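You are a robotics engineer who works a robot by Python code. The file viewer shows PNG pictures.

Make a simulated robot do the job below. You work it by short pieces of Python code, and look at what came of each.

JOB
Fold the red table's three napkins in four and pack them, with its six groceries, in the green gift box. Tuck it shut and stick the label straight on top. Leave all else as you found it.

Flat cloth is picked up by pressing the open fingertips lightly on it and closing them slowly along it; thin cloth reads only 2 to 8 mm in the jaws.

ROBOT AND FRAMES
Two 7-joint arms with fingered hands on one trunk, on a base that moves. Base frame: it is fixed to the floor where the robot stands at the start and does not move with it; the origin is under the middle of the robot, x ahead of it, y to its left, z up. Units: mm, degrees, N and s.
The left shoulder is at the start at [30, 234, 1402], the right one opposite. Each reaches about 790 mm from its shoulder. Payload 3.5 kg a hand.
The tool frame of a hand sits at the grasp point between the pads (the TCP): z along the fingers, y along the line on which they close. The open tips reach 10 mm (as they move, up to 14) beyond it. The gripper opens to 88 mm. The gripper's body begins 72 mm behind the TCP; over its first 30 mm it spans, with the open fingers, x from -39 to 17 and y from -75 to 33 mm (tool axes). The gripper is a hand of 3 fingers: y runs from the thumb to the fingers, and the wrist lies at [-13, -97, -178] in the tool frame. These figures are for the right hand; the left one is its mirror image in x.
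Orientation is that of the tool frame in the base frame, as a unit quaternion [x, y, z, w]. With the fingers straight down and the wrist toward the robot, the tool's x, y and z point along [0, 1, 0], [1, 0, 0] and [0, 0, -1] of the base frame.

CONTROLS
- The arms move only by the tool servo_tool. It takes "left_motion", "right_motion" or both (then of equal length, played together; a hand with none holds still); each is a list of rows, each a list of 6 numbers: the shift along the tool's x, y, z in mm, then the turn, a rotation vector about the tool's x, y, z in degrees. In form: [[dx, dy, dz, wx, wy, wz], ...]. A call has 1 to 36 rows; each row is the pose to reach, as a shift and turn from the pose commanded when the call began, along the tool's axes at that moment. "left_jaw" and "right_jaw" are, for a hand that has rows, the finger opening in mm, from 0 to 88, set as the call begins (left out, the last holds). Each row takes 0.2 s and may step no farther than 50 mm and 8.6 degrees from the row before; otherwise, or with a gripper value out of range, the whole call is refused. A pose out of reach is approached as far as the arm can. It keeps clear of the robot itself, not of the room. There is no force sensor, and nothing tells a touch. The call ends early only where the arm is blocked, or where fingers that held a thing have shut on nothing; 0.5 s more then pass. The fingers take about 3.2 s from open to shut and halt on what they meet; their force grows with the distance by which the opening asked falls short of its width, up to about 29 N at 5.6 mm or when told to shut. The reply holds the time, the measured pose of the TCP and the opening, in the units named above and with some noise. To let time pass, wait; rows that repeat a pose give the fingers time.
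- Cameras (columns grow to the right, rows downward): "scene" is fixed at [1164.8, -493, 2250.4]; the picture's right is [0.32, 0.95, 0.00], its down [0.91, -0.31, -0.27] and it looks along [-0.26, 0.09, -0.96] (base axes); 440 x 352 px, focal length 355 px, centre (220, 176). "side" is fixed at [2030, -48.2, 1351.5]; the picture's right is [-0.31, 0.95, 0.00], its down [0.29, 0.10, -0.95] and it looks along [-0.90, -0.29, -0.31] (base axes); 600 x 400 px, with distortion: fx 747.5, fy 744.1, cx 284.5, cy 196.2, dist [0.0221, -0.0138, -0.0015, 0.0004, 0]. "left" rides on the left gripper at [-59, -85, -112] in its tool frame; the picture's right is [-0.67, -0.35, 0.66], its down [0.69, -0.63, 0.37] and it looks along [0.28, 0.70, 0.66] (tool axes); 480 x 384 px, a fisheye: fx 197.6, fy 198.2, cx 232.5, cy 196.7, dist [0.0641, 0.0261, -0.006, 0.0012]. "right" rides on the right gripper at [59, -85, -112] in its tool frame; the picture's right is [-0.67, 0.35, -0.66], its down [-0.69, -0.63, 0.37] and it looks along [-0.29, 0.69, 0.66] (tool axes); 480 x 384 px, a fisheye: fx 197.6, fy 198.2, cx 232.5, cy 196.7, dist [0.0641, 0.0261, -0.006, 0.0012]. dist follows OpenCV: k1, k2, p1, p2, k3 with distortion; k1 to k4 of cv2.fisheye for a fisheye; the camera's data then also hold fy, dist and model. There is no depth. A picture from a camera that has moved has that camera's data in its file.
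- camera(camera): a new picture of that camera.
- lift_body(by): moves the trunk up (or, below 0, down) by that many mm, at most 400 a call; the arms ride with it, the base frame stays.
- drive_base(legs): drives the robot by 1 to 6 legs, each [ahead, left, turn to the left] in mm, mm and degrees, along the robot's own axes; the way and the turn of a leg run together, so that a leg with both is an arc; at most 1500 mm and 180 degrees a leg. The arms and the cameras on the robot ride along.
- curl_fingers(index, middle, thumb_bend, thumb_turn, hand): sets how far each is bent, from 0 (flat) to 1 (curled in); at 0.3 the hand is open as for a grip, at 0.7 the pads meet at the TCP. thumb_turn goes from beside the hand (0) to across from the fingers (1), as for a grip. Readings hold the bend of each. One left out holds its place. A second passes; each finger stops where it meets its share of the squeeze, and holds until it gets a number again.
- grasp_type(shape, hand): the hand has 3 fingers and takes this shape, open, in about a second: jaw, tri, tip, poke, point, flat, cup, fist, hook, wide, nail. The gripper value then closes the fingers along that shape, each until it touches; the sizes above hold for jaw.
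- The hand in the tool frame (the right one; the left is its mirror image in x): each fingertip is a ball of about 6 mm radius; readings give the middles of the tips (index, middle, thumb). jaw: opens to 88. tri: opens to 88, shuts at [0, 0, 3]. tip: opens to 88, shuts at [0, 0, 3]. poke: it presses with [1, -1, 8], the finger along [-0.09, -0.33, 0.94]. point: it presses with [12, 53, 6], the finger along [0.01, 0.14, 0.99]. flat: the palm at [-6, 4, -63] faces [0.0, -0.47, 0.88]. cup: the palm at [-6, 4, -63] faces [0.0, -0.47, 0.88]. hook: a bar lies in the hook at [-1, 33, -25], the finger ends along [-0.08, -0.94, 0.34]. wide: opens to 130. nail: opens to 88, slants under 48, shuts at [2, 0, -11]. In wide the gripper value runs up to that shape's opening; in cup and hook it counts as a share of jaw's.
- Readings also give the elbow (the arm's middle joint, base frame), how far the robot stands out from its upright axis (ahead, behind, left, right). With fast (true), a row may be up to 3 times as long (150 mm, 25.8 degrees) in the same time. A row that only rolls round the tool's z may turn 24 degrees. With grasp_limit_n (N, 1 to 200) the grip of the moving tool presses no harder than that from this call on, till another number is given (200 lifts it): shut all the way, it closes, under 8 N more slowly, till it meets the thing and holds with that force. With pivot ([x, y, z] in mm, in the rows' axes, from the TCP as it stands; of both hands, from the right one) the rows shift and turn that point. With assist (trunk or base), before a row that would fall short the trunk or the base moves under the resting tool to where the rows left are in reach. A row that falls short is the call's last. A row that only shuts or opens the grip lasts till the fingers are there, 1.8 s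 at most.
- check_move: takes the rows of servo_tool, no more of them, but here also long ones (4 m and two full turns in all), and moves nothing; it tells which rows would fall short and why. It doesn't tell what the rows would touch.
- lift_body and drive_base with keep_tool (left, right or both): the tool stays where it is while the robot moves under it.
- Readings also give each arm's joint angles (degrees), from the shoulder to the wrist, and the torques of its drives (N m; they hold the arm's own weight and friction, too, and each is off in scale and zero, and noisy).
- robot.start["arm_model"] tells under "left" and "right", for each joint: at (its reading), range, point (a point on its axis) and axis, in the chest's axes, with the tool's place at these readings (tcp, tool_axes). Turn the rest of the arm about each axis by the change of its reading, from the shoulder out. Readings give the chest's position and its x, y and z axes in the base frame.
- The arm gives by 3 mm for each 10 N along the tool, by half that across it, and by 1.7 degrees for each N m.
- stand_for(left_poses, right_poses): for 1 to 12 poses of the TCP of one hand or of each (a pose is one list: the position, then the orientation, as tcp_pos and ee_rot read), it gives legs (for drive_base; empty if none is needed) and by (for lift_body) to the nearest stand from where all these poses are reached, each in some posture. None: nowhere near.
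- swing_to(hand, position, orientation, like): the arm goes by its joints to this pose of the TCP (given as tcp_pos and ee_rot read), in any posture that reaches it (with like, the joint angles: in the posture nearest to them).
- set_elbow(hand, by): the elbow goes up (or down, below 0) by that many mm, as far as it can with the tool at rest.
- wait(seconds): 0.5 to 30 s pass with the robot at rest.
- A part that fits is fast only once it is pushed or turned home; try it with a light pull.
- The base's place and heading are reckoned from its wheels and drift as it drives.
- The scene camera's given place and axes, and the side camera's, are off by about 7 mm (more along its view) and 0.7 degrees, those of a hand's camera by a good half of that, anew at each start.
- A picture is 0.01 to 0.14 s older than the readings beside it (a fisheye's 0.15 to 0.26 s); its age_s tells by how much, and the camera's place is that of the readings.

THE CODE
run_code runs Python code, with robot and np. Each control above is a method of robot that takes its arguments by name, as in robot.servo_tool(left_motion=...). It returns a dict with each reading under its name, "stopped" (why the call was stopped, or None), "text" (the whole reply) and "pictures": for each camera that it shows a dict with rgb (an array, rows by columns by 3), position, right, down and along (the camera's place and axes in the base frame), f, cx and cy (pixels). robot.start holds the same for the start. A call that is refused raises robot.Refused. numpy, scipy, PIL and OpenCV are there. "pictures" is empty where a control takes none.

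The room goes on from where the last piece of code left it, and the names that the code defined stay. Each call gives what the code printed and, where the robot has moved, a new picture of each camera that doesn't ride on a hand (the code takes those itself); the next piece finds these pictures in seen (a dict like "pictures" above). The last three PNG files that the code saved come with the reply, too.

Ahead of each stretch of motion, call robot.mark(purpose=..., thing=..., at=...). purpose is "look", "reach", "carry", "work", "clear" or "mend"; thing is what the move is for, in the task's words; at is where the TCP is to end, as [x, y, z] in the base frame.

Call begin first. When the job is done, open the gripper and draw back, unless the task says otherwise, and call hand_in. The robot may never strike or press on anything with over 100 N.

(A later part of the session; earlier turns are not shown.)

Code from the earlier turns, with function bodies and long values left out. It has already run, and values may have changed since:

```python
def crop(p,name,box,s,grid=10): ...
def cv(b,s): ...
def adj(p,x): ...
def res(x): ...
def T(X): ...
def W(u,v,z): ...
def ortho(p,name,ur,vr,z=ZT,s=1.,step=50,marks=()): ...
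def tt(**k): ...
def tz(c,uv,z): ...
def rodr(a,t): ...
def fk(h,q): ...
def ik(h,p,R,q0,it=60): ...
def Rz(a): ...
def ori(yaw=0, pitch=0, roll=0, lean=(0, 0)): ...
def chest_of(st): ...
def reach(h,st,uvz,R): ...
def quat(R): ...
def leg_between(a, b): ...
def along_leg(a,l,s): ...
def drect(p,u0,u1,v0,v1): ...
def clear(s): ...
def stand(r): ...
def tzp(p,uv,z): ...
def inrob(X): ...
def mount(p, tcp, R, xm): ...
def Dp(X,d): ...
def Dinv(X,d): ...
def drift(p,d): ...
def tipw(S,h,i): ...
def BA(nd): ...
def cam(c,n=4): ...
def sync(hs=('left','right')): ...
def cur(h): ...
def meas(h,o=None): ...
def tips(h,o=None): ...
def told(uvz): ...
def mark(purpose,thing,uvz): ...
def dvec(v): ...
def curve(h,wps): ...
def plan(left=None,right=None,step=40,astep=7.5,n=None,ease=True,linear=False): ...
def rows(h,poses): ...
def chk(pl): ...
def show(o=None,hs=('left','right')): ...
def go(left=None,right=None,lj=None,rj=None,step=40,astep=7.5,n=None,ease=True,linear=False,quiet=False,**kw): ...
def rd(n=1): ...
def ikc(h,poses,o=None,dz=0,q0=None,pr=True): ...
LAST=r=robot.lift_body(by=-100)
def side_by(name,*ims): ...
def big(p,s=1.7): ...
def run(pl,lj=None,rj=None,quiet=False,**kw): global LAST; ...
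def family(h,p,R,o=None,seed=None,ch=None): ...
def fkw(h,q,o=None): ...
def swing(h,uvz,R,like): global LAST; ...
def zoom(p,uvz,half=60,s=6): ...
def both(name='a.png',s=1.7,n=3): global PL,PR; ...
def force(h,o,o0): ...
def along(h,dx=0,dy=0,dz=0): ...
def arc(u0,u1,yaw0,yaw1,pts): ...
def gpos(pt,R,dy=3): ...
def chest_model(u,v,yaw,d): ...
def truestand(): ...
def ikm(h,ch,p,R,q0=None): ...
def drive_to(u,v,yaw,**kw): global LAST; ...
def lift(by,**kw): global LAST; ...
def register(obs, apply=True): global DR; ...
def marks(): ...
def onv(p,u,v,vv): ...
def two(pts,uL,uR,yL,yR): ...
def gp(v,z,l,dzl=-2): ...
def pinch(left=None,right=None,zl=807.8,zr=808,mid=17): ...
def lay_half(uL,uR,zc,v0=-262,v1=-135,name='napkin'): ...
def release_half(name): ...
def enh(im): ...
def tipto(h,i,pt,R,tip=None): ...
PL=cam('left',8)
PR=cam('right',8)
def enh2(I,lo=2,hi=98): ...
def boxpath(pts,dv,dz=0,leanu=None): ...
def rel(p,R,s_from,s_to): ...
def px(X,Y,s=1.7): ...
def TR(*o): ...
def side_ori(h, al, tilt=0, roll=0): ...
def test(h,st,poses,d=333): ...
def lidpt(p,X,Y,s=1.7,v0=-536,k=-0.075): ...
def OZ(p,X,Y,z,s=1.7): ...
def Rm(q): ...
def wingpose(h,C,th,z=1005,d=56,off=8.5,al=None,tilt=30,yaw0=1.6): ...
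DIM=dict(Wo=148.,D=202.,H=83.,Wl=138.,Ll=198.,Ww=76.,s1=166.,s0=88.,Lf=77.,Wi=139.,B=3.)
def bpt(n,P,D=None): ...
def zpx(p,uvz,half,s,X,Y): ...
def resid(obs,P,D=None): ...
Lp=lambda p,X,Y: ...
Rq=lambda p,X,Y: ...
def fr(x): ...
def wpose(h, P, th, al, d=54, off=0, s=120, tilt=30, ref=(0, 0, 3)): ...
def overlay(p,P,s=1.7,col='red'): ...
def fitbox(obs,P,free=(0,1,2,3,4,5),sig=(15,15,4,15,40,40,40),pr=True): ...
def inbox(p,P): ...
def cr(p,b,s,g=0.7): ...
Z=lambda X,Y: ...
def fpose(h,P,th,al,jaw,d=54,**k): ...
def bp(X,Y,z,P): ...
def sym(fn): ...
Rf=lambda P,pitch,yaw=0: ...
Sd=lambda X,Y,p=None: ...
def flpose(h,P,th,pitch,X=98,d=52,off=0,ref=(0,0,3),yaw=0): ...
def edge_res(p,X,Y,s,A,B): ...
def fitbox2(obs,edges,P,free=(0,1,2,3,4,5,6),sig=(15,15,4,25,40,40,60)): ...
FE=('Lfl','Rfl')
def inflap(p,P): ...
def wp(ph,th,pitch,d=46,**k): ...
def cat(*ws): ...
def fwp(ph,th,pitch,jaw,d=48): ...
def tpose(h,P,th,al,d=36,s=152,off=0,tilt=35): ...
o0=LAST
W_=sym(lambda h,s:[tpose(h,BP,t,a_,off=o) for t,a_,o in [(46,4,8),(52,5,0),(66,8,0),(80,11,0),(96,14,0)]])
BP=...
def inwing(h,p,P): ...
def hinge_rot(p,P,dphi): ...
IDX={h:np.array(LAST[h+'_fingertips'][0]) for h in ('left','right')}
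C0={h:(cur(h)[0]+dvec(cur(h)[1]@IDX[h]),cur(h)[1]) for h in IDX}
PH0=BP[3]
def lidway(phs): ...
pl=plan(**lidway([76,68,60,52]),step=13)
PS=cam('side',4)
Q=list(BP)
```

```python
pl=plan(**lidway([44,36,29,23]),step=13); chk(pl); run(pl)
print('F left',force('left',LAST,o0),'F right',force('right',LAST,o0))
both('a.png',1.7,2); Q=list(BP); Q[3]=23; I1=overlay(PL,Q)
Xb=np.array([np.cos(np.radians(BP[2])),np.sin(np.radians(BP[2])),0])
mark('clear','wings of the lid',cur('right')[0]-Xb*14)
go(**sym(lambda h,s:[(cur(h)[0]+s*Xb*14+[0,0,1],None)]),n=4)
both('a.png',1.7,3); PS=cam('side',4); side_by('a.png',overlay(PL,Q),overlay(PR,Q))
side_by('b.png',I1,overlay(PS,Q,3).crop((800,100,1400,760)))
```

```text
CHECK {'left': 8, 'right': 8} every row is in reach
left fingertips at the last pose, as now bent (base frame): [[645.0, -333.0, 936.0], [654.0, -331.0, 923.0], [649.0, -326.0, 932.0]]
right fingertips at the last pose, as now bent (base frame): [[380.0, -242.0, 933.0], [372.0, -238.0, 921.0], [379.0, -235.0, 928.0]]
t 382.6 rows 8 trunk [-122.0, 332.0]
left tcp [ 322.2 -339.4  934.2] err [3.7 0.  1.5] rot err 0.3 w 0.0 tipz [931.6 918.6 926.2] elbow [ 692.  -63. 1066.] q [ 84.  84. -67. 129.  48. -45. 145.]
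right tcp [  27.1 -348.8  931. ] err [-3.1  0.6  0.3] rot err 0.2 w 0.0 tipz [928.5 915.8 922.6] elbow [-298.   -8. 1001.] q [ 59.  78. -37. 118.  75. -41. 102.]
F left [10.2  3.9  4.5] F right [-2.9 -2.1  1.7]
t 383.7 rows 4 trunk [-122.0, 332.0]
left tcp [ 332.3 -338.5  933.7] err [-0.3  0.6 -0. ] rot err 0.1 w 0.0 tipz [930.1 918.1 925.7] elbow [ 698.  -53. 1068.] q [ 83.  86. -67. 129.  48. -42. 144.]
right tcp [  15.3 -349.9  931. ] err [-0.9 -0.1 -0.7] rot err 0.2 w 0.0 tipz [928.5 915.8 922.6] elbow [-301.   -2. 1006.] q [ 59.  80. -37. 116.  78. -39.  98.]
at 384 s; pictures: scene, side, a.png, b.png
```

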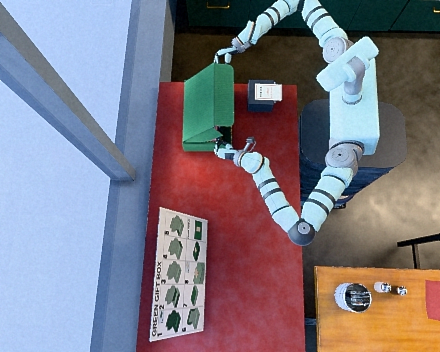

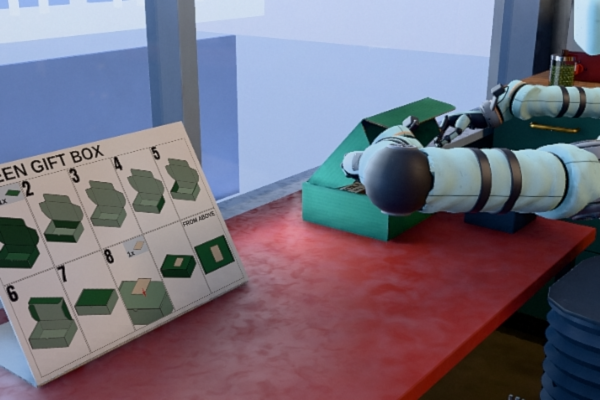

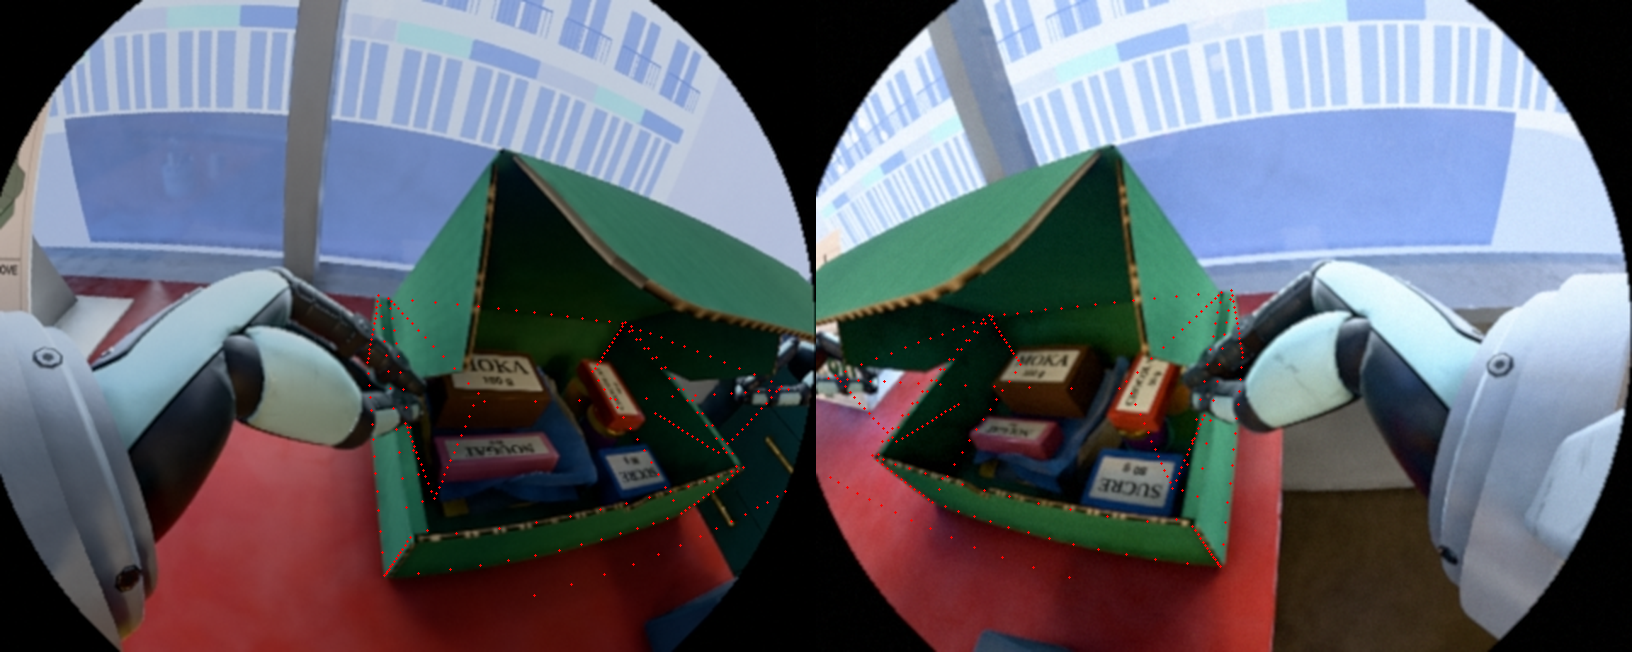

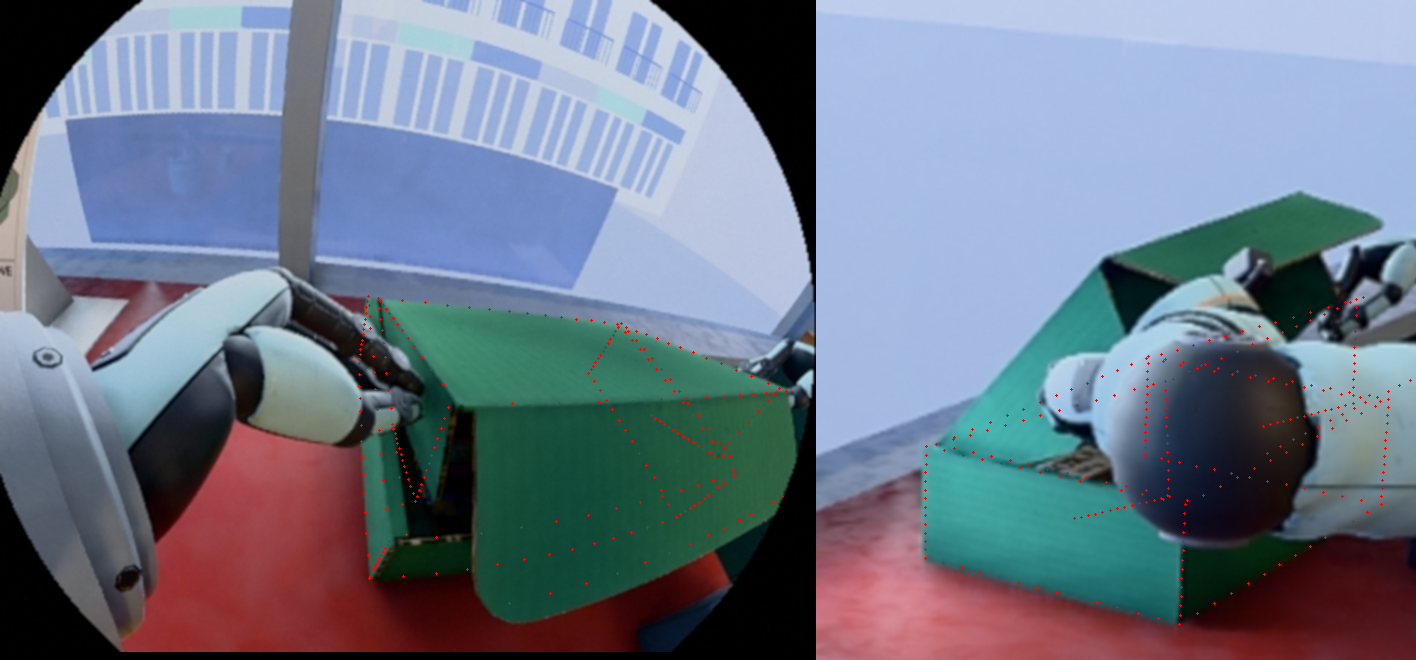

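```python
Sd2=lambda X,Y:(PS,X-816+800,Y+100,3)
Q=list(BP); Q[3]=48; Q[4]=Q[5]=88
BP=fitbox2([('Llc',Lp(PL,503,151)),('Lw1',Lp(PL,469,371)),('Lfb',Lp(PL,389,577)),('Rft',Lp(PL,741,467)),('Rlc',Rq(PR,1113,147)),('Rw1',Rq(PR,1145,356)),('Rfb',Rq(PR,1222,567)),('Lft',Rq(PR,878,456)),('Lbb',Sd2(924,560)),('Lbt',Sd2(925,446)),('Lfb',Sd2(1180,624)),('Llc',Sd2(1104,259)),('Rlc',Sd2(1299,192))],[(FE,Sd2(1330,247)),(FE,Lp(PL,760,326)),(FE,Rq(PR,880,305))],Q)
def lidpose(h,P,ph,X,s,R,off=0,ref=(5,3,3)):
    a=np.radians(ph); e=np.array([0,np.cos(a),np.sin(a)]); nout=np.array([0,-np.sin(a),np.cos(a)])
    return bpt(np.array([X,0,0])+e*s+nout*(3+5.5+off),P)-dvec(R@np.array(ref,float)),R
RLid=ori(75+BP[2],lean=(8,0))
def fpush(P,ph,th,off=0,d=56,X=12,pitch=52,yaw=-15):
    Q=list(P); Q[3]=ph; return flpose('left',Q,th,pitch,X=X,d=d,off=off+7,ref=(-3,3,3),yaw=yaw)
wr=[(bp(-185,150,985,BP),Rz(BP[2])@side_ori('right',10,42)),(bp(-165,105,1060,BP),ori(25,0,28)),(bp(-60,72,1045,BP),ori(62,0,6,lean=(6,0))),lidpose('right',BP,BP[3],-8,115,RLid,off=14)]
wl=[(bp(180,185,950,BP),Rz(BP[2])@side_ori('left',14,38)),(bp(178,245,970,BP),ori(-14,15,-36)),(bp(120,280,985,BP),ori(-14,36,-14)),(bp(45,282,990,BP),ori(-13,48))]
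pl=plan(left=wl,right=wr,step=32); chk(pl); a=ikc('left',pl['left']); b=ikc('right',pl['right'])
print(np.round([np.r_[inbox(a_[0],BP),inbox(b_[0],BP),inbox(b_[0]+dvec(b_[1]@[59,-85,-112]),BP)] for a_,b_ in zip(pl['left'],pl['right'])]))
for ph,th in [(27,58),(27,110),(18,110)]: print(inbox(fpush(BP,ph,th)[0],BP)); a=ikc('left',[fpush(BP,ph,th)],q0=a[-1][0])
```

```text
fit [177.7, -500.0, 1.6, 48.7, 88.9, 88.4, 60.6] res [-0.2  1.2  0.  -0.6 -1.2 -0.7  1.  -0.6 -0.7 -0.5 -0.  -0.1  0.5 -1.5
 -3.1  0.2  0.7 -0.5  0.5  0.3  0.5 -0.2  1.5 -0.1  1.7 -0.1 -0.5  0.8
 -0.5]
CHECK {'left': 17, 'right': 17} left hand would fall short: row 10, 11, 12, 13, 14, 15, 16, 17 (row 10: joint 4 at its end (1 is at the shoulder); short by 9.0 mm and 4.0 degrees; the last pose is in reach with the trunk moved by 50.0 mm; with assist the robot looks for a place from which the rows are in reach)
left fingertips at the last pose, as now bent (base frame): [[589.0, -179.0, 992.0], [603.0, -186.0, 990.0], [597.0, -178.0, 988.0]]
right fingertips at the last pose, as now bent (base frame): [[472.0, -369.0, 985.0], [465.0, -383.0, 988.0], [463.0, -373.0, 988.0]]
left maxerr [ 0.  0.  0.  0.  0.  0.  0.  0.  3. 18. 32. 45. 54. 59. 51. 31. 19.] q [ 32. -20. -36. 141. -17. -94.  28.] elbow [314.  54. 760.]
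right maxerr [0. 0. 0. 0. 0. 0. 0. 0. 0. 0. 0. 0. 0. 0. 0. 0. 0.] q [103.  32. -41.  53. 118. -96. -12.] elbow [ -65. -179. 1055.]
[[ 167.  165.   54. -168.  154.   64. -202.  249.  179.]
 [ 179.  180.   63. -184.  151.   92. -213.  244.  210.]
 [ 180.  194.   68. -185.  147.  113. -214.  236.  233.]
 [ 180.  207.   73. -183.  139.  133. -214.  226.  254.]
 [ 180.  219.   77. -179.  129.  151. -212.  213.  274.]
 [ 179.  231.   80. -174.  118.  165. -208.  200.  289.]
 [ 179.  240.   83. -168.  109.  174. -203.  189.  299.]
 [ 177.  248.   86. -162.  102.  175. -196.  182.  300.]
 [ 173.  256.   89. -150.   96.  174. -186.  180.  297.]
 [ 166.  264.   92. -133.   91.  173. -172.  178.  292.]
 [ 156.  270.   94. -114.   86.  170. -155.  176.  287.]
 [ 144.  276.   96.  -93.   81.  167. -137.  173.  280.]
 [ 130.  279.   99.  -72.   76.  163. -120.  170.  273.]
 [ 114.  280.  101.  -54.   70.  157. -106.  165.  264.]
 [  86.  281.  103.  -35.   63.  138.  -94.  158.  242.]
 [  59.  282.  104.  -20.   58.  116.  -84.  152.  217.]
 [  45.  282.  105.  -12.   55.  105.  -79.  149.  205.]]
[ 15.9876688  232.4708651   68.01114721]
left maxerr [0.] q [ 31. -13. -33. 134. -14. -78.  35.] elbow [350.  44. 747.]
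[ 15.9876688  195.35299814  35.02066227]
left maxerr [0.] q [ 32.  -8. -29. 127. -14. -69.  38.] elbow [375.  34. 742.]
[ 15.9876688  198.5477198    4.53802952]
left maxerr [0.] q [ 28.  -5. -31. 125. -19. -63.  41.] elbow [392.  51. 734.]
at 384 s; pictures: scene, side
```

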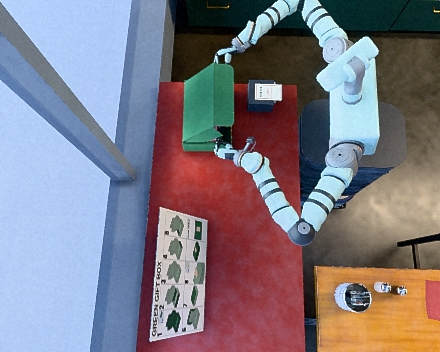

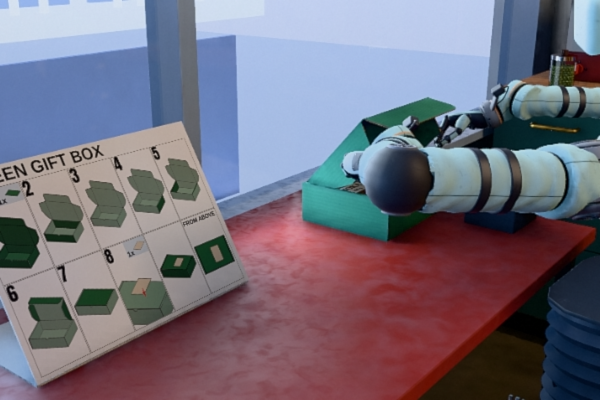

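```python
def touch(h,pt,n,R,off=0,r=5.5):
    # pose with the closed tips' middle over pt and the nearest tip just touching the face with outward normal n (table axes)
    t=np.array([dvec(R@np.array(a)) for a in LAST[h+'_fingertips']]); c=t.mean(0); m=((t-c)@n).min()
    return np.array(pt)+n*(r+off-m)-c,R
def bdir(q,P): return bpt(q,P)-bpt((0,0,0),P)
def fpush(P,ph,th,off=0,d=54,X=8,R=None):
    a=np.radians(ph); t=np.radians(th); e=np.array([0,np.cos(a),np.sin(a)]); nin=np.array([0,np.sin(a),-np.cos(a)]); f=e*np.cos(t)+nin*np.sin(t); n=e*np.sin(t)-nin*np.cos(t)
    return touch('left',bpt(np.array([X,0,0])+e*DIM['Ll']+f*d+n*3,P),bdir(n,P),RFl if R is None else R,off)
def lpush(P,ph,off=0,X=-8,s=115,R=None,h='right'):
    a=np.radians(ph); e=np.array([0,np.cos(a),np.sin(a)]); n=np.array([0,-np.sin(a),np.cos(a)])
    return touch(h,bpt(np.array([X,0,0])+e*s+n*3,P),bdir(n,P),RLid if R is None else R,off)
RFl=ori(-82,lean=(45,0))
wr=[(bp(-185,150,985,BP),Rz(BP[2])@side_ori('right',10,42)),(bp(-165,105,1060,BP),ori(25,0,28)),(bp(-60,72,1045,BP),ori(62,0,6,lean=(6,0))),lpush(BP,BP[3],off=14)]
wl=[(bp(182,180,950,BP),Rz(BP[2])@side_ori('left',10,42)),(bp(190,225,975,BP),ori(-32,0,-26,lean=(8,0))),(bp(150,262,990,BP),ori(-60,0,-8,lean=(22,0))),(bp(70,276,992,BP),ori(-78,lean=(36,0)))]
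pl=plan(left=wl,right=wr,step=32); chk(pl); a=ikc('left',pl['left']); b=ikc('right',pl['right'])
for ph,th in [(27,58),(27,110),(18,110)]: print(inbox(fpush(BP,ph,th)[0],BP)); a=ikc('left',[fpush(BP,ph,th)],q0=a[-1][0])
print(np.round([np.r_[inbox(a_[0],BP),inbox(a_[0]+dvec(a_[1]@[-59,-85,-112]),BP),inbox(a_[0]+dvec(a_[1]@[0,40,-35]),BP)] for a_ in pl['left']]))
```

```text
CHECK {'left': 20, 'right': 20} every row is in reach
left fingertips at the last pose, as now bent (base frame): [[613.0, -188.0, 988.0], [615.0, -201.0, 996.0], [620.0, -193.0, 991.0]]
right fingertips at the last pose, as now bent (base frame): [[477.0, -370.0, 988.0], [470.0, -383.0, 990.0], [468.0, -373.0, 991.0]]
left maxerr [0. 0. 0. 0. 0. 0. 0. 0. 0. 0. 0. 0. 0. 0. 0. 0. 0. 0. 0. 0.] q [113.  71. -69. 140.  81. -67.  42.] elbow [ 624. -120. 1137.]
right maxerr [0. 0. 0. 0. 0. 0. 0. 0. 0. 0. 0. 0. 0. 0. 0. 0. 0. 0. 0. 0.] q [103.  32. -41.  53. 118. -96. -12.] elbow [ -62. -180. 1057.]
[  9.90132192 231.62845922  71.45121427]
left maxerr [0.] q [109.  56. -75. 131.  62. -70.  42.] elbow [ 564. -169. 1101.]
[  9.90132192 200.23498462  38.74969318]
left maxerr [0.] q [103.  54. -76. 126.  55. -64.  37.] elbow [ 566. -172. 1073.]
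[  9.90132192 204.64209807   7.45693821]
left maxerr [0.] q [ 99.  53. -78. 126.  49. -65.  39.] elbow [ 565. -175. 1050.]
[[168. 164.  54. 201. 259. 168. 204. 131.  75.]
 [180. 176.  63. 210. 269. 180. 214. 142.  85.]
 [183. 185.  68. 213. 277. 186. 213. 149.  94.]
 [185. 193.  73. 217. 285. 190. 209. 155. 101.]
 [187. 200.  77. 221. 292. 193. 204. 160. 108.]
 [188. 206.  81. 225. 298. 196. 199. 166. 113.]
 [189. 212.  84. 228. 304. 199. 194. 172. 118.]
 [190. 218.  87. 231. 309. 202. 188. 179. 123.]
 [190. 224.  90. 234. 314. 205. 182. 187. 126.]
 [189. 230.  92. 234. 325. 204. 176. 196. 131.]
 [186. 237.  96. 231. 337. 201. 169. 207. 136.]
 [180. 243.  98. 227. 348. 199. 159. 218. 140.]
 [173. 250. 101. 221. 359. 196. 148. 229. 143.]
 [164. 255. 103. 215. 368. 192. 135. 240. 145.]
 [154. 260. 105. 208. 376. 188. 122. 250. 146.]
 [142. 265. 106. 200. 384. 181. 108. 260. 146.]
 [124. 269. 106. 186. 391. 172.  88. 270. 145.]
 [101. 272. 107. 168. 397. 164.  63. 280. 144.]
 [ 80. 275. 107. 153. 400. 157.  42. 287. 142.]
 [ 70. 276. 107. 144. 401. 153.  31. 291. 140.]]
at 384 s; pictures: scene, side
```

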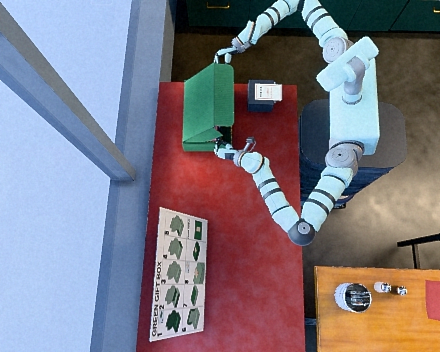

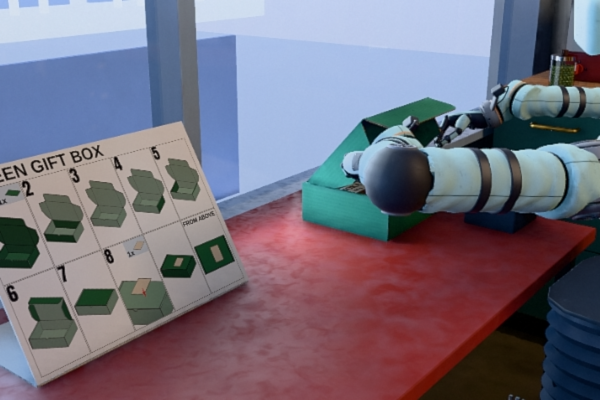

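```python
mark('reach','lid and front flap',lpush(BP,BP[3])[0])
run(pl)
o0=LAST
mark('work','press the lid down',lpush(BP,28)[0])
pl=plan(right=[lpush(BP,p_,off=o) for p_,o in [(48.7,3),(44,0),(38,0),(32,0),(28,0)]],left=[(bp(58,277,990,BP),ori(-80,lean=(38,0))),(bp(40,276,988,BP),ori(-81,lean=(41,0))),(bp(24,272,986,BP),ori(-82,lean=(43,0))),(bp(14,264,984,BP),RFl),fpush(BP,28,60,off=24,d=60)],step=10); chk(pl); run(pl)
print('F right',force('right',LAST,o0))
both('a.png',1.7,3); PS=cam('side',4); Q=list(BP); Q[3]=28; side_by('a.png',overlay(PL,Q),overlay(PR,Q))
overlay(PS,Q,3).crop((800,160,1500,760)).save('b.png')
```

```text
t 388.3 rows 20 trunk [-122.0, 332.0]
left tcp [ 240.5 -221.4  992. ] err [0.6 0.8 0. ] rot err 0.2 w 0.0 tipz [979.8 989.2 984.2] elbow [ 624. -116. 1137.] q [113.  72. -68. 141.  82. -68.  42.]
right tcp [ 168.9 -444.3  991.7] err [ 0.3 -0.3 -0.4] rot err 0.1 w 0.0 tipz [982.5 984.  985.4] elbow [ -62. -177. 1057.] q [103.  31. -40.  53. 117. -97. -11.]
CHECK {'left': 9, 'right': 9} every row is in reach
left fingertips at the last pose, as now bent (base frame): [[547.0, -195.0, 971.0], [549.0, -207.0, 983.0], [554.0, -201.0, 977.0]]
right fingertips at the last pose, as now bent (base frame): [[490.0, -331.0, 948.0], [483.0, -344.0, 950.0], [482.0, -335.0, 951.0]]
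t 390.6 rows 9 trunk [-122.0, 332.0]
left tcp [ 180.9 -251.7  977.1] err [0.2 0.2 0.1] rot err 0.1 w 0.0 tipz [964.5 975.8 969.7] elbow [ 563. -160. 1121.] q [112.  57. -73. 134.  67. -73.  44.]
right tcp [ 167.1 -403.5  952.3] err [-0.4 -0.7  0. ] rot err 0.1 w 0.0 tipz [942.8 944.6 946. ] elbow [-106. -167. 1018.] q [ 94.  37. -41.  74. 114. -92.  -3.]
F right [ 0.1 -2.3  2.9]
at 391 s; pictures: scene, side, a.png, b.png
```

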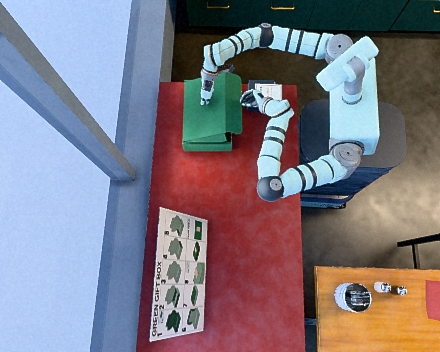

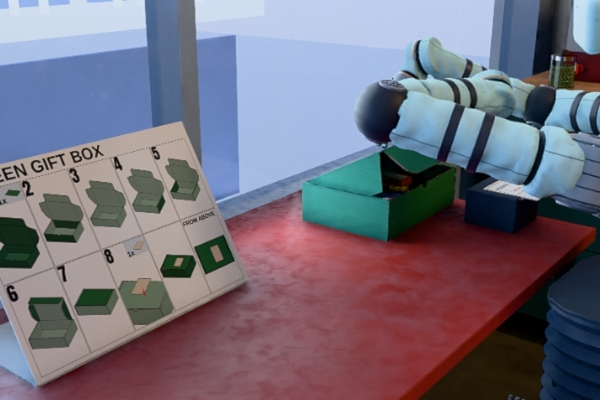

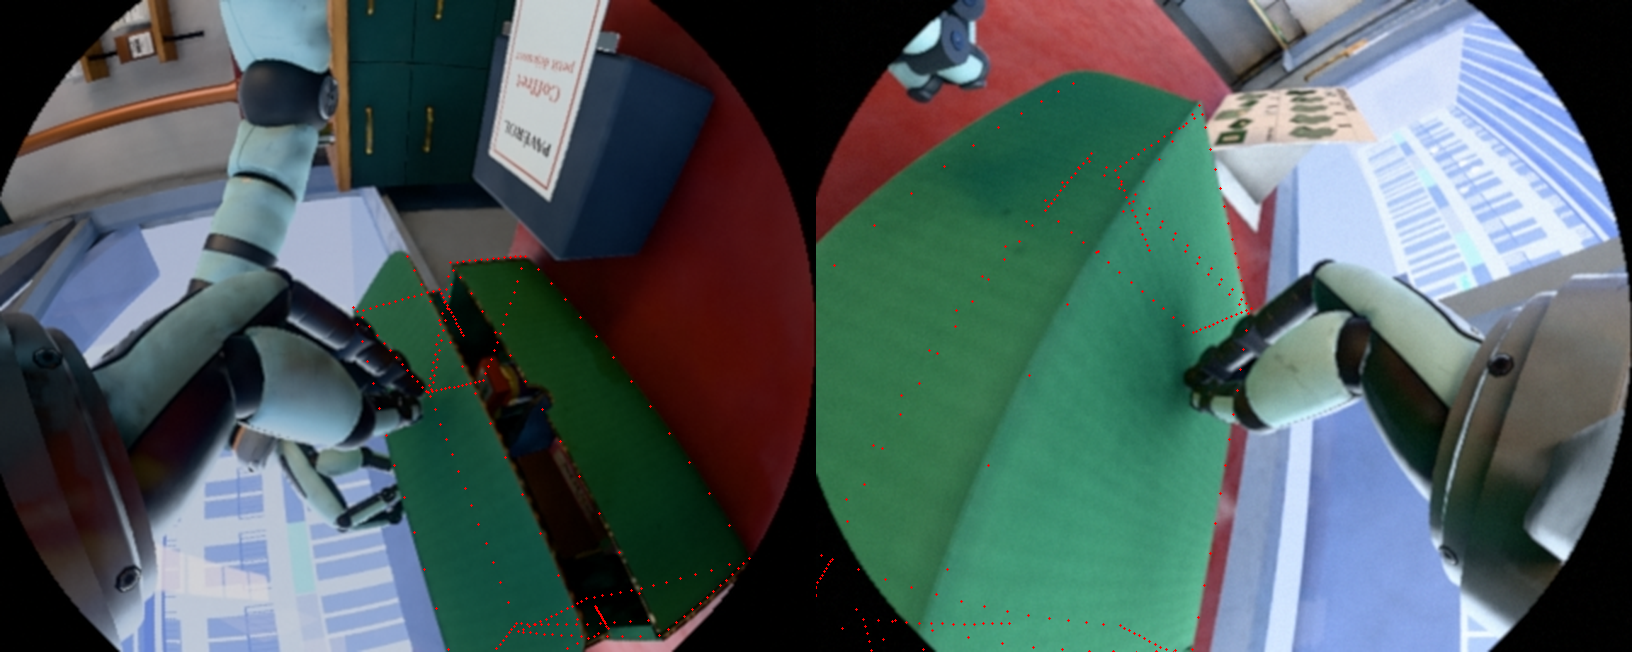

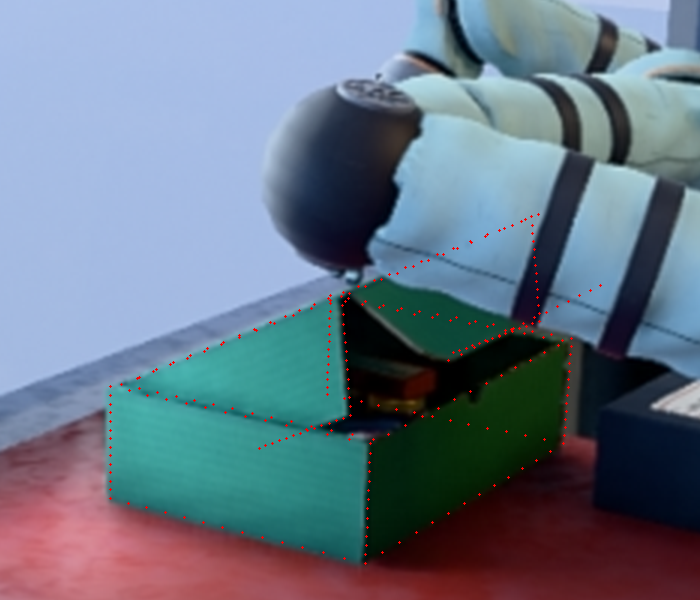

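```python
o0=LAST
mark('work','tuck the front flap in',fpush(BP,20,110)[0])
pl=plan(left=[fpush(BP,28,t,off=o,d=d) for t,o,d in [(60,6,57),(64,0,56),(76,0,55),(88,0,54),(100,0,53),(110,0,52)]],right=[lpush(BP,p_) for p_ in (28,28,28,27.5,27,26.5)],step=9); chk(pl); run(pl)
print('F left',force('left',LAST,o0),'F right',force('right',LAST,o0))
both('a.png',1.7,3); PS=cam('side',4); Q=list(BP); Q[3]=26.5; Q[6]=108; side_by('a.png',overlay(PL,Q),overlay(PR,Q))
overlay(PS,Q,3).crop((800,260,1500,760)).save('b.png')
```

```text
CHECK {'left': 9, 'right': 9} every row is in reach
left fingertips at the last pose, as now bent (base frame): [[531.0, -241.0, 924.0], [533.0, -253.0, 935.0], [538.0, -247.0, 929.0]]
right fingertips at the last pose, as now bent (base frame): [[491.0, -330.0, 946.0], [484.0, -343.0, 948.0], [482.0, -333.0, 949.0]]
t 392.8 rows 9 trunk [-122.0, 332.0]
left tcp [ 181.6 -299.   929.6] err [-0.4  1.7 -0. ] rot err 0.2 w 0.0 tipz [918.6 929.7 922.7] elbow [ 567. -168. 1078.] q [103.  55. -75. 126.  57. -64.  36.]
right tcp [ 166.9 -401.2  950.7] err [-0.4  0.1  0.7] rot err 0.1 w 0.0 tipz [941.2 943.  944.4] elbow [-108. -167. 1016.] q [ 93.  37. -41.  74. 114. -92.  -2.]
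F left [-1.2  2.2 -1.7] F right [-0.4  1.5  1.3]
at 393 s; pictures: scene, side, a.png, b.png
```

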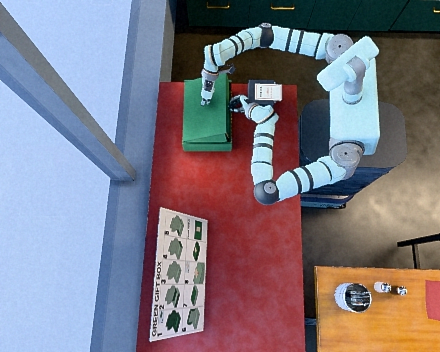

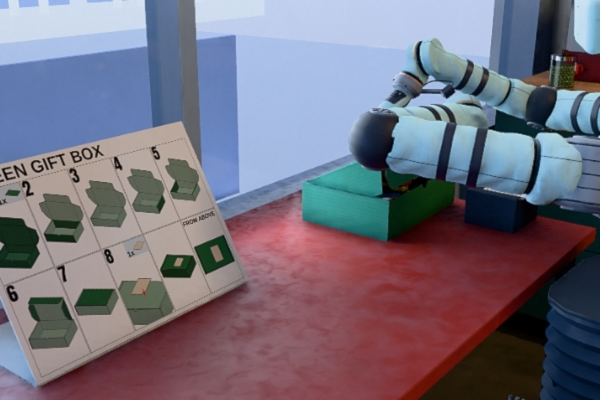

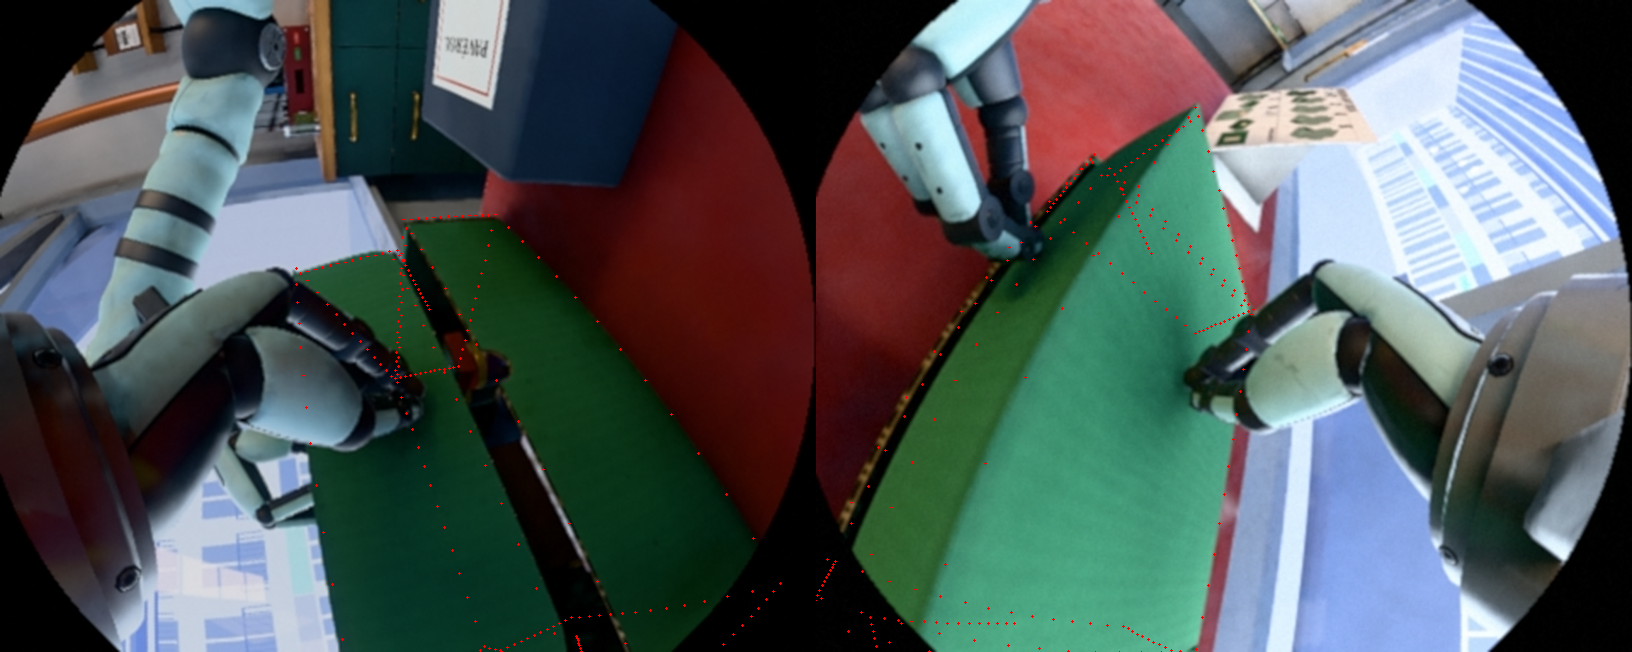

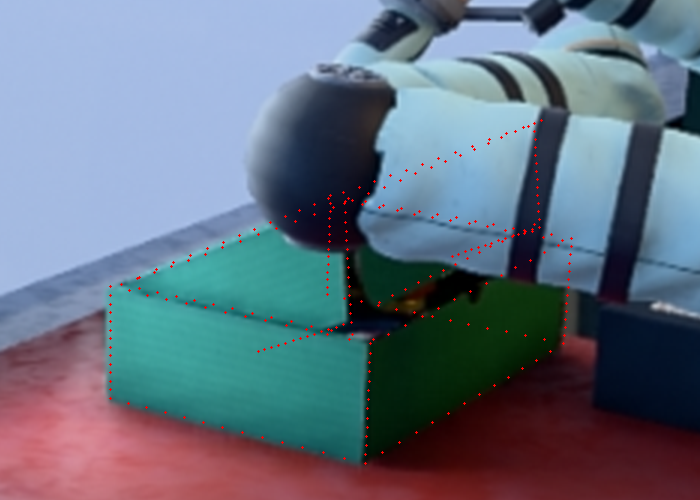

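```python
pl=plan(left=[fpush(BP,p_,t,d=d) for p_,t,d in [(24,111.5,52),(21.5,112,52),(19.5,111,50),(17,108,42)]],right=[lpush(BP,p_) for p_ in (24,21.5,19,16)],step=6); chk(pl); run(pl)
print('F left',force('left',LAST,o0),'F right',force('right',LAST,o0),inbox(tips('left')[0],BP))
both('a.png',1.7,3); PS=cam('side',4); Q=list(BP); Q[3]=17; Q[6]=106; side_by('a.png',overlay(PL,Q),overlay(PR,Q))
big(PS,3).crop((800,260,1500,760)).save('b.png')
```

```text
CHECK {'left': 8, 'right': 8} every row is in reach
left fingertips at the last pose, as now bent (base frame): [[533.0, -234.0, 896.0], [535.0, -245.0, 907.0], [540.0, -240.0, 900.0]]
right fingertips at the last pose, as now bent (base frame): [[495.0, -320.0, 926.0], [487.0, -333.0, 928.0], [485.0, -323.0, 929.0]]
t 394.9 rows 8 trunk [-122.0, 332.0]
left tcp [ 181.2 -291.9  900.3] err [ 0.4  1.3 -0.4] rot err 0.2 w 0.0 tipz [889.3 899.4 893.2] elbow [ 565. -170. 1055.] q [ 99.  53. -76. 127.  51. -66.  39.]
right tcp [ 166.8 -391.3  931.7] err [-0.2 -0.2  1.5] rot err 0.1 w 0.0 tipz [921.9 924.  925.4] elbow [-118. -162. 1002.] q [ 90.  38. -42.  79. 111. -90.  -1.]
F left [-2.3 -0.3 -4.6] F right [-0.3 -1.   3.2] [  3.65640961 209.17203672  10.30065355]
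at 395 s; pictures: scene, side, a.png, b.png
```

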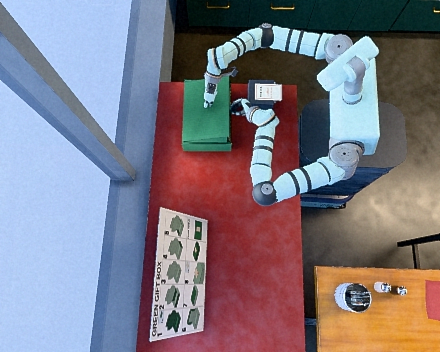

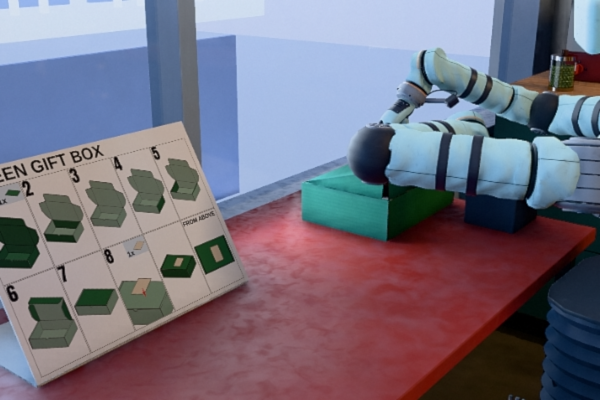

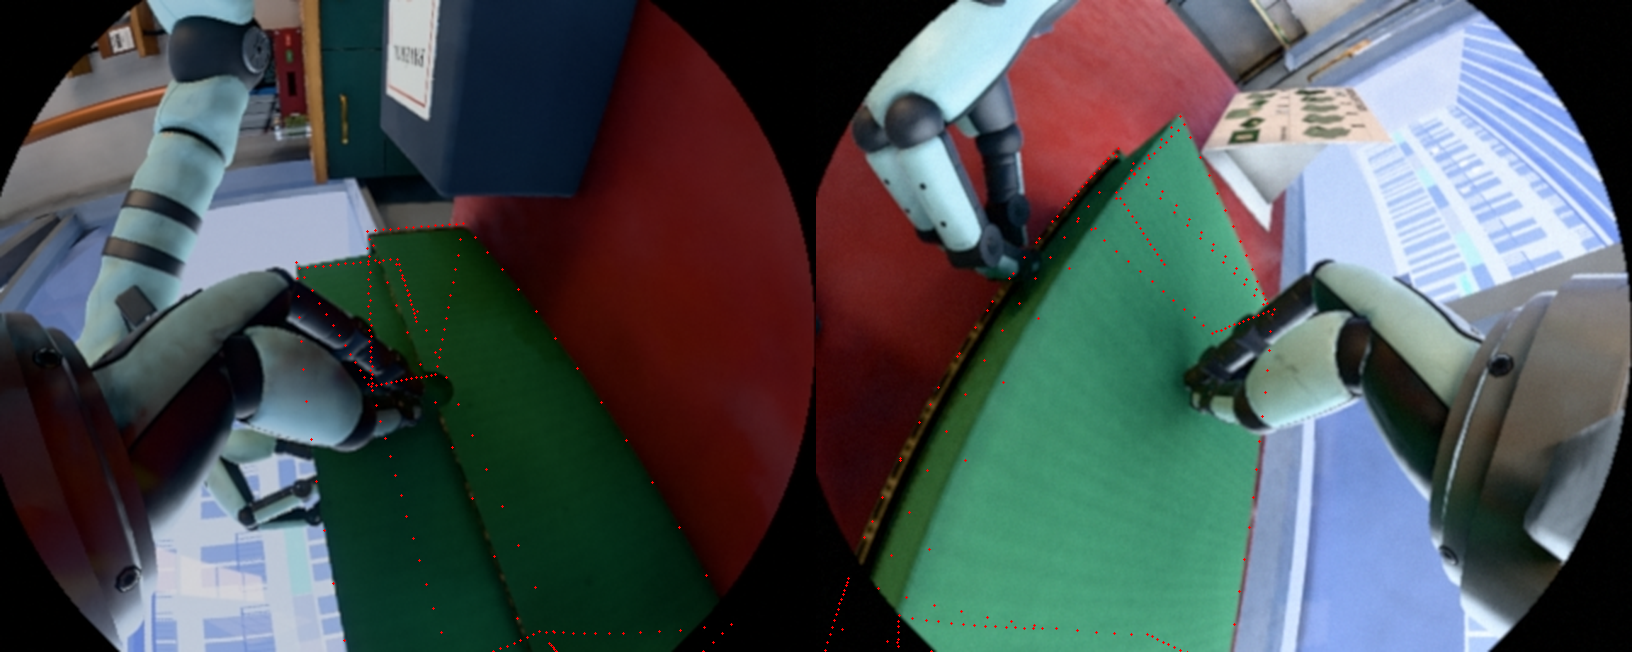

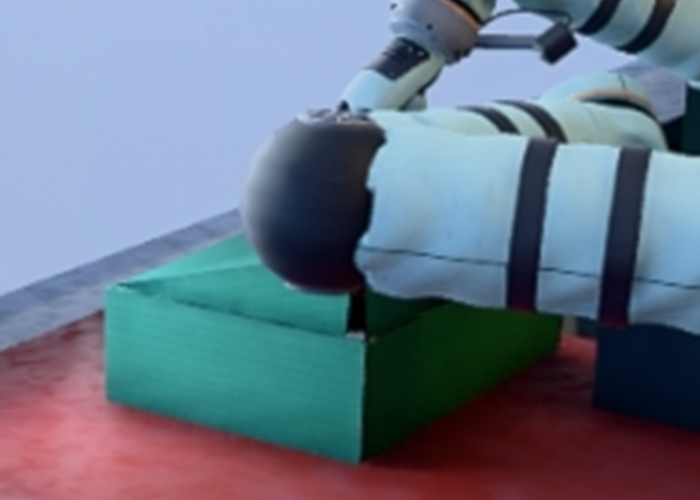

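```python
import inspect
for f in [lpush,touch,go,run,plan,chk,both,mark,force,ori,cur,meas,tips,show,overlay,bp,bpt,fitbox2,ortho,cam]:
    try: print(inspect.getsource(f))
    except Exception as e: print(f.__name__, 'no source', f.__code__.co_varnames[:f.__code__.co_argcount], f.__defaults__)
print(BP, DIM)
both('s1')
```

```text
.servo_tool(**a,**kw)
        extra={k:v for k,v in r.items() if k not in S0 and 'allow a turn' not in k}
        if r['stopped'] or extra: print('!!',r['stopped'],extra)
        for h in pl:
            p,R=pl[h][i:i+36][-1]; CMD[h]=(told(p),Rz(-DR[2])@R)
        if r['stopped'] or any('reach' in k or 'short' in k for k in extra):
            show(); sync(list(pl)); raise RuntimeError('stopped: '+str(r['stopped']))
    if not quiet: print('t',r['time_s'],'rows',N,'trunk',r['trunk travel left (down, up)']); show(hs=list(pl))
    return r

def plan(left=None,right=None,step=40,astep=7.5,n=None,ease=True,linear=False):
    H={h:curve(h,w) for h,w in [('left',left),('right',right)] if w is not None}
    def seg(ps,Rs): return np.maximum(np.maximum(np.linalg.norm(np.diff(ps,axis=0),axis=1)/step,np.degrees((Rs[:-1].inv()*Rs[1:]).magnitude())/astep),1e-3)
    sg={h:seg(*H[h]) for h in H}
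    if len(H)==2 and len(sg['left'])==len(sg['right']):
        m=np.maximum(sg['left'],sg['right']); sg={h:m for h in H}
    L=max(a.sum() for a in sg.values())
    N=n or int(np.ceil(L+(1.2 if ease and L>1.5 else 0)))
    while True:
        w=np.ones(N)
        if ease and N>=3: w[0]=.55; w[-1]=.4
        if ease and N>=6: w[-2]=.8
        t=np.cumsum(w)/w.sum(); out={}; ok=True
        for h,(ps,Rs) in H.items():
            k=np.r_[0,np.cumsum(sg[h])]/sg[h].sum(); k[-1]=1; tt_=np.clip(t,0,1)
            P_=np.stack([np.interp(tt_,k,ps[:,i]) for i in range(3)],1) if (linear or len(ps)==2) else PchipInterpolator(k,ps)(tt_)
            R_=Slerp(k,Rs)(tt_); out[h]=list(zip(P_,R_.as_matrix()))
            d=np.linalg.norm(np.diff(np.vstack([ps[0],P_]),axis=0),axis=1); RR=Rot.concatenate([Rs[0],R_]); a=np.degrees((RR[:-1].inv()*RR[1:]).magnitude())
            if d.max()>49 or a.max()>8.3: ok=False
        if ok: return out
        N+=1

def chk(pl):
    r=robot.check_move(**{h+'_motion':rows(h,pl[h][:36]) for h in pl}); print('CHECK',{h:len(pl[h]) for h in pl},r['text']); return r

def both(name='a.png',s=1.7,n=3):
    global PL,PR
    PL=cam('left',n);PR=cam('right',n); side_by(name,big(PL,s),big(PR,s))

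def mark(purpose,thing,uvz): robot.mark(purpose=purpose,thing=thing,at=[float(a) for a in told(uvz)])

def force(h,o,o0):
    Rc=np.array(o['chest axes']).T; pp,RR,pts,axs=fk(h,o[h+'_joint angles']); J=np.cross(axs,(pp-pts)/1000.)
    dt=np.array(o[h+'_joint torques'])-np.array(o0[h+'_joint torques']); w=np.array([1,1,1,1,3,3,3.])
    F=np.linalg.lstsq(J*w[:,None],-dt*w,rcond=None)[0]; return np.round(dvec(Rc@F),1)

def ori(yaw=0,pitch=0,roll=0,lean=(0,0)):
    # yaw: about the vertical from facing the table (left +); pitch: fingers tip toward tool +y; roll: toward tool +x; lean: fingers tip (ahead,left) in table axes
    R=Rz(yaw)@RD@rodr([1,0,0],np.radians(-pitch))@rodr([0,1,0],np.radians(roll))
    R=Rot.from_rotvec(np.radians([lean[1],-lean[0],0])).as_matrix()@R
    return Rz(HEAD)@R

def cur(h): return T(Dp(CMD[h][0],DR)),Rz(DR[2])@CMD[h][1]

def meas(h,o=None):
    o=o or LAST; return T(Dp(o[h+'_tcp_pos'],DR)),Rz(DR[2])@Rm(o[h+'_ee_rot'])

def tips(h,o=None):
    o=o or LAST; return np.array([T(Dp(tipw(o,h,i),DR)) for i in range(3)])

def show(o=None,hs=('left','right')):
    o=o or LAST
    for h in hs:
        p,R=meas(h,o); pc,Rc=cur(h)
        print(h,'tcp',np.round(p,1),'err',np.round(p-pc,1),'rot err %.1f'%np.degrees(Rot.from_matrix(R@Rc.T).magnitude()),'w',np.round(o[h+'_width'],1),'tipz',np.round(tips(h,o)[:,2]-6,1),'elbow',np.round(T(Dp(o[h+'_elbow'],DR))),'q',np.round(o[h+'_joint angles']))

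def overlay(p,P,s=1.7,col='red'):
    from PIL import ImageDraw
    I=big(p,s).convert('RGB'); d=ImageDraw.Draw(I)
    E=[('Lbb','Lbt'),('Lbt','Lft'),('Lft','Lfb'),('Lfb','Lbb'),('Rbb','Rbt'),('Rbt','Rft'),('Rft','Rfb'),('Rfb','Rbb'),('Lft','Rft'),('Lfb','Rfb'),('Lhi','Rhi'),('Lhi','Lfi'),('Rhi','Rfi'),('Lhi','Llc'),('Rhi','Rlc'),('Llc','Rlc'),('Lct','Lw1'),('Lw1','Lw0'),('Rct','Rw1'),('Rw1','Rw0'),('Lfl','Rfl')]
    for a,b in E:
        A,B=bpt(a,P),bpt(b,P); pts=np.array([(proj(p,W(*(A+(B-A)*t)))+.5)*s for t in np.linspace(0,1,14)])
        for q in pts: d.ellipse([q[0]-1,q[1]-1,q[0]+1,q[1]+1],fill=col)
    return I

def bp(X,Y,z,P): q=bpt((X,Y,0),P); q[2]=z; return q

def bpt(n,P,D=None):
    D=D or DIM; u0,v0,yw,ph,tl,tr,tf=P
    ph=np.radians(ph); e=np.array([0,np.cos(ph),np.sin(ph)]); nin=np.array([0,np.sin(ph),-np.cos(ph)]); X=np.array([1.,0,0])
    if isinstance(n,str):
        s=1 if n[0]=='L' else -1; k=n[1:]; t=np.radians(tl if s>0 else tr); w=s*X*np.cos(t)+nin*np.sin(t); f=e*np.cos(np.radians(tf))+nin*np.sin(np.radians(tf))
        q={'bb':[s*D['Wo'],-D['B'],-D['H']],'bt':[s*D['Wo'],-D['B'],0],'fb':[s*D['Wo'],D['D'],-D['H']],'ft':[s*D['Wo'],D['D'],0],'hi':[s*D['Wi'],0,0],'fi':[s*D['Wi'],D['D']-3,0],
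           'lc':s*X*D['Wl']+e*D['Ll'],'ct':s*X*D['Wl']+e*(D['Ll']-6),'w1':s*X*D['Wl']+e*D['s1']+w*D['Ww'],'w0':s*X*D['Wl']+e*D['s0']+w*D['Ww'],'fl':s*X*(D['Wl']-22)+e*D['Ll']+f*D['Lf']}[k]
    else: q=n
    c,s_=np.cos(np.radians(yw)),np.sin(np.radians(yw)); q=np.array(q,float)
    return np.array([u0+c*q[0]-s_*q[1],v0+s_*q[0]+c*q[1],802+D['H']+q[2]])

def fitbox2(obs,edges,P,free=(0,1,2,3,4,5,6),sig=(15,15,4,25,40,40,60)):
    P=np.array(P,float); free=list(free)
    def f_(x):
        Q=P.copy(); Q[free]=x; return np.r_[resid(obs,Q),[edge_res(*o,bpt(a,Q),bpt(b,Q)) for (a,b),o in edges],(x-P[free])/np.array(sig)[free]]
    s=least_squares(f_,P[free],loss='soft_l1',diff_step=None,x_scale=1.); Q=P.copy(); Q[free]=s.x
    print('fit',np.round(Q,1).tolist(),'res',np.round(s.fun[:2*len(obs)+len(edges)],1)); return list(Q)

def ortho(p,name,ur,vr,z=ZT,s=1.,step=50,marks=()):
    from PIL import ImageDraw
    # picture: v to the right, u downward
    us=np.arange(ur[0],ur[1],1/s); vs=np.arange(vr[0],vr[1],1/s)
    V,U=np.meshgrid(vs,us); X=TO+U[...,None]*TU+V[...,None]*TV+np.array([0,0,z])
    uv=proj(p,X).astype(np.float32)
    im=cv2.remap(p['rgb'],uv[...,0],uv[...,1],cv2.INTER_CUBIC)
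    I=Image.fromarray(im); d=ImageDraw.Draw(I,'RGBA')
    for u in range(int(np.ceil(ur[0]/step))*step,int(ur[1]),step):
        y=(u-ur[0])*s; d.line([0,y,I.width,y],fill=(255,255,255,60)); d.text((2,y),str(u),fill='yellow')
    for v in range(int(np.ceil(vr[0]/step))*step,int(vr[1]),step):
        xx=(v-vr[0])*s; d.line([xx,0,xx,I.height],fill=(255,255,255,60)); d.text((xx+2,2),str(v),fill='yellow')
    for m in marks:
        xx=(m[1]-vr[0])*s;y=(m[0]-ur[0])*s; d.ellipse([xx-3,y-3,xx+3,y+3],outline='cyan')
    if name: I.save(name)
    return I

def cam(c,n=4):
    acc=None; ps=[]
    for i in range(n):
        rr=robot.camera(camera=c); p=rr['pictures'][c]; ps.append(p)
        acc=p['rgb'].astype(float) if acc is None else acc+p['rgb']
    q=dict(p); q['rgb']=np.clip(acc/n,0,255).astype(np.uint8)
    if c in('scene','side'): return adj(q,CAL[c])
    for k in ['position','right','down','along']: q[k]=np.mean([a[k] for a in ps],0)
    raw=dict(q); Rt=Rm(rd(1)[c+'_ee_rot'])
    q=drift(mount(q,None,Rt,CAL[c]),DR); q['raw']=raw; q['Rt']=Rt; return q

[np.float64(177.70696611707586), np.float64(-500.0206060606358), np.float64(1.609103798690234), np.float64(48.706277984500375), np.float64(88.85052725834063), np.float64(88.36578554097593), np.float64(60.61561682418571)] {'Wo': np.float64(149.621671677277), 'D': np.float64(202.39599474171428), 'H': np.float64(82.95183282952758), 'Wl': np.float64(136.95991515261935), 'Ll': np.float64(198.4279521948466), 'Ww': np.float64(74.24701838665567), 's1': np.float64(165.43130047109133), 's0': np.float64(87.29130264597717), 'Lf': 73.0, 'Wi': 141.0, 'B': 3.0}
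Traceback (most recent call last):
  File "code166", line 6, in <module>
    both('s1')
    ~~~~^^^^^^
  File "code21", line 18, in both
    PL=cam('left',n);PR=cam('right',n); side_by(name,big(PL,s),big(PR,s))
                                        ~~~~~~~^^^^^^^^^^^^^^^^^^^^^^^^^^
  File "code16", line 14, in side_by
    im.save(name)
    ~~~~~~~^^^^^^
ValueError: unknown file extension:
at 395 s; pictures: none, as the robot has not moved
```

```python
both('a.png')
Sd=cam('side'); Sc=cam('scene')
P17=list(BP); P17[3]=17; P17[6]=90
side_by('b.png',overlay(Sd,P17,2),big(Sc,2))
show()
```

```text
left tcp [ 181.2 -291.9  900.3] err [ 0.4  1.3 -0.4] rot err 0.2 w 0.0 tipz [889.3 899.4 893.2] elbow [ 565. -170. 1055.] q [ 99.  53. -76. 127.  51. -66.  39.]
right tcp [ 166.8 -391.3  931.7] err [-0.2 -0.2  1.5] rot err 0.1 w 0.0 tipz [921.9 924.  925.4] elbow [-118. -162. 1002.] q [ 90.  38. -42.  79. 111. -90.  -1.]
at 395 s; pictures: a.png
```

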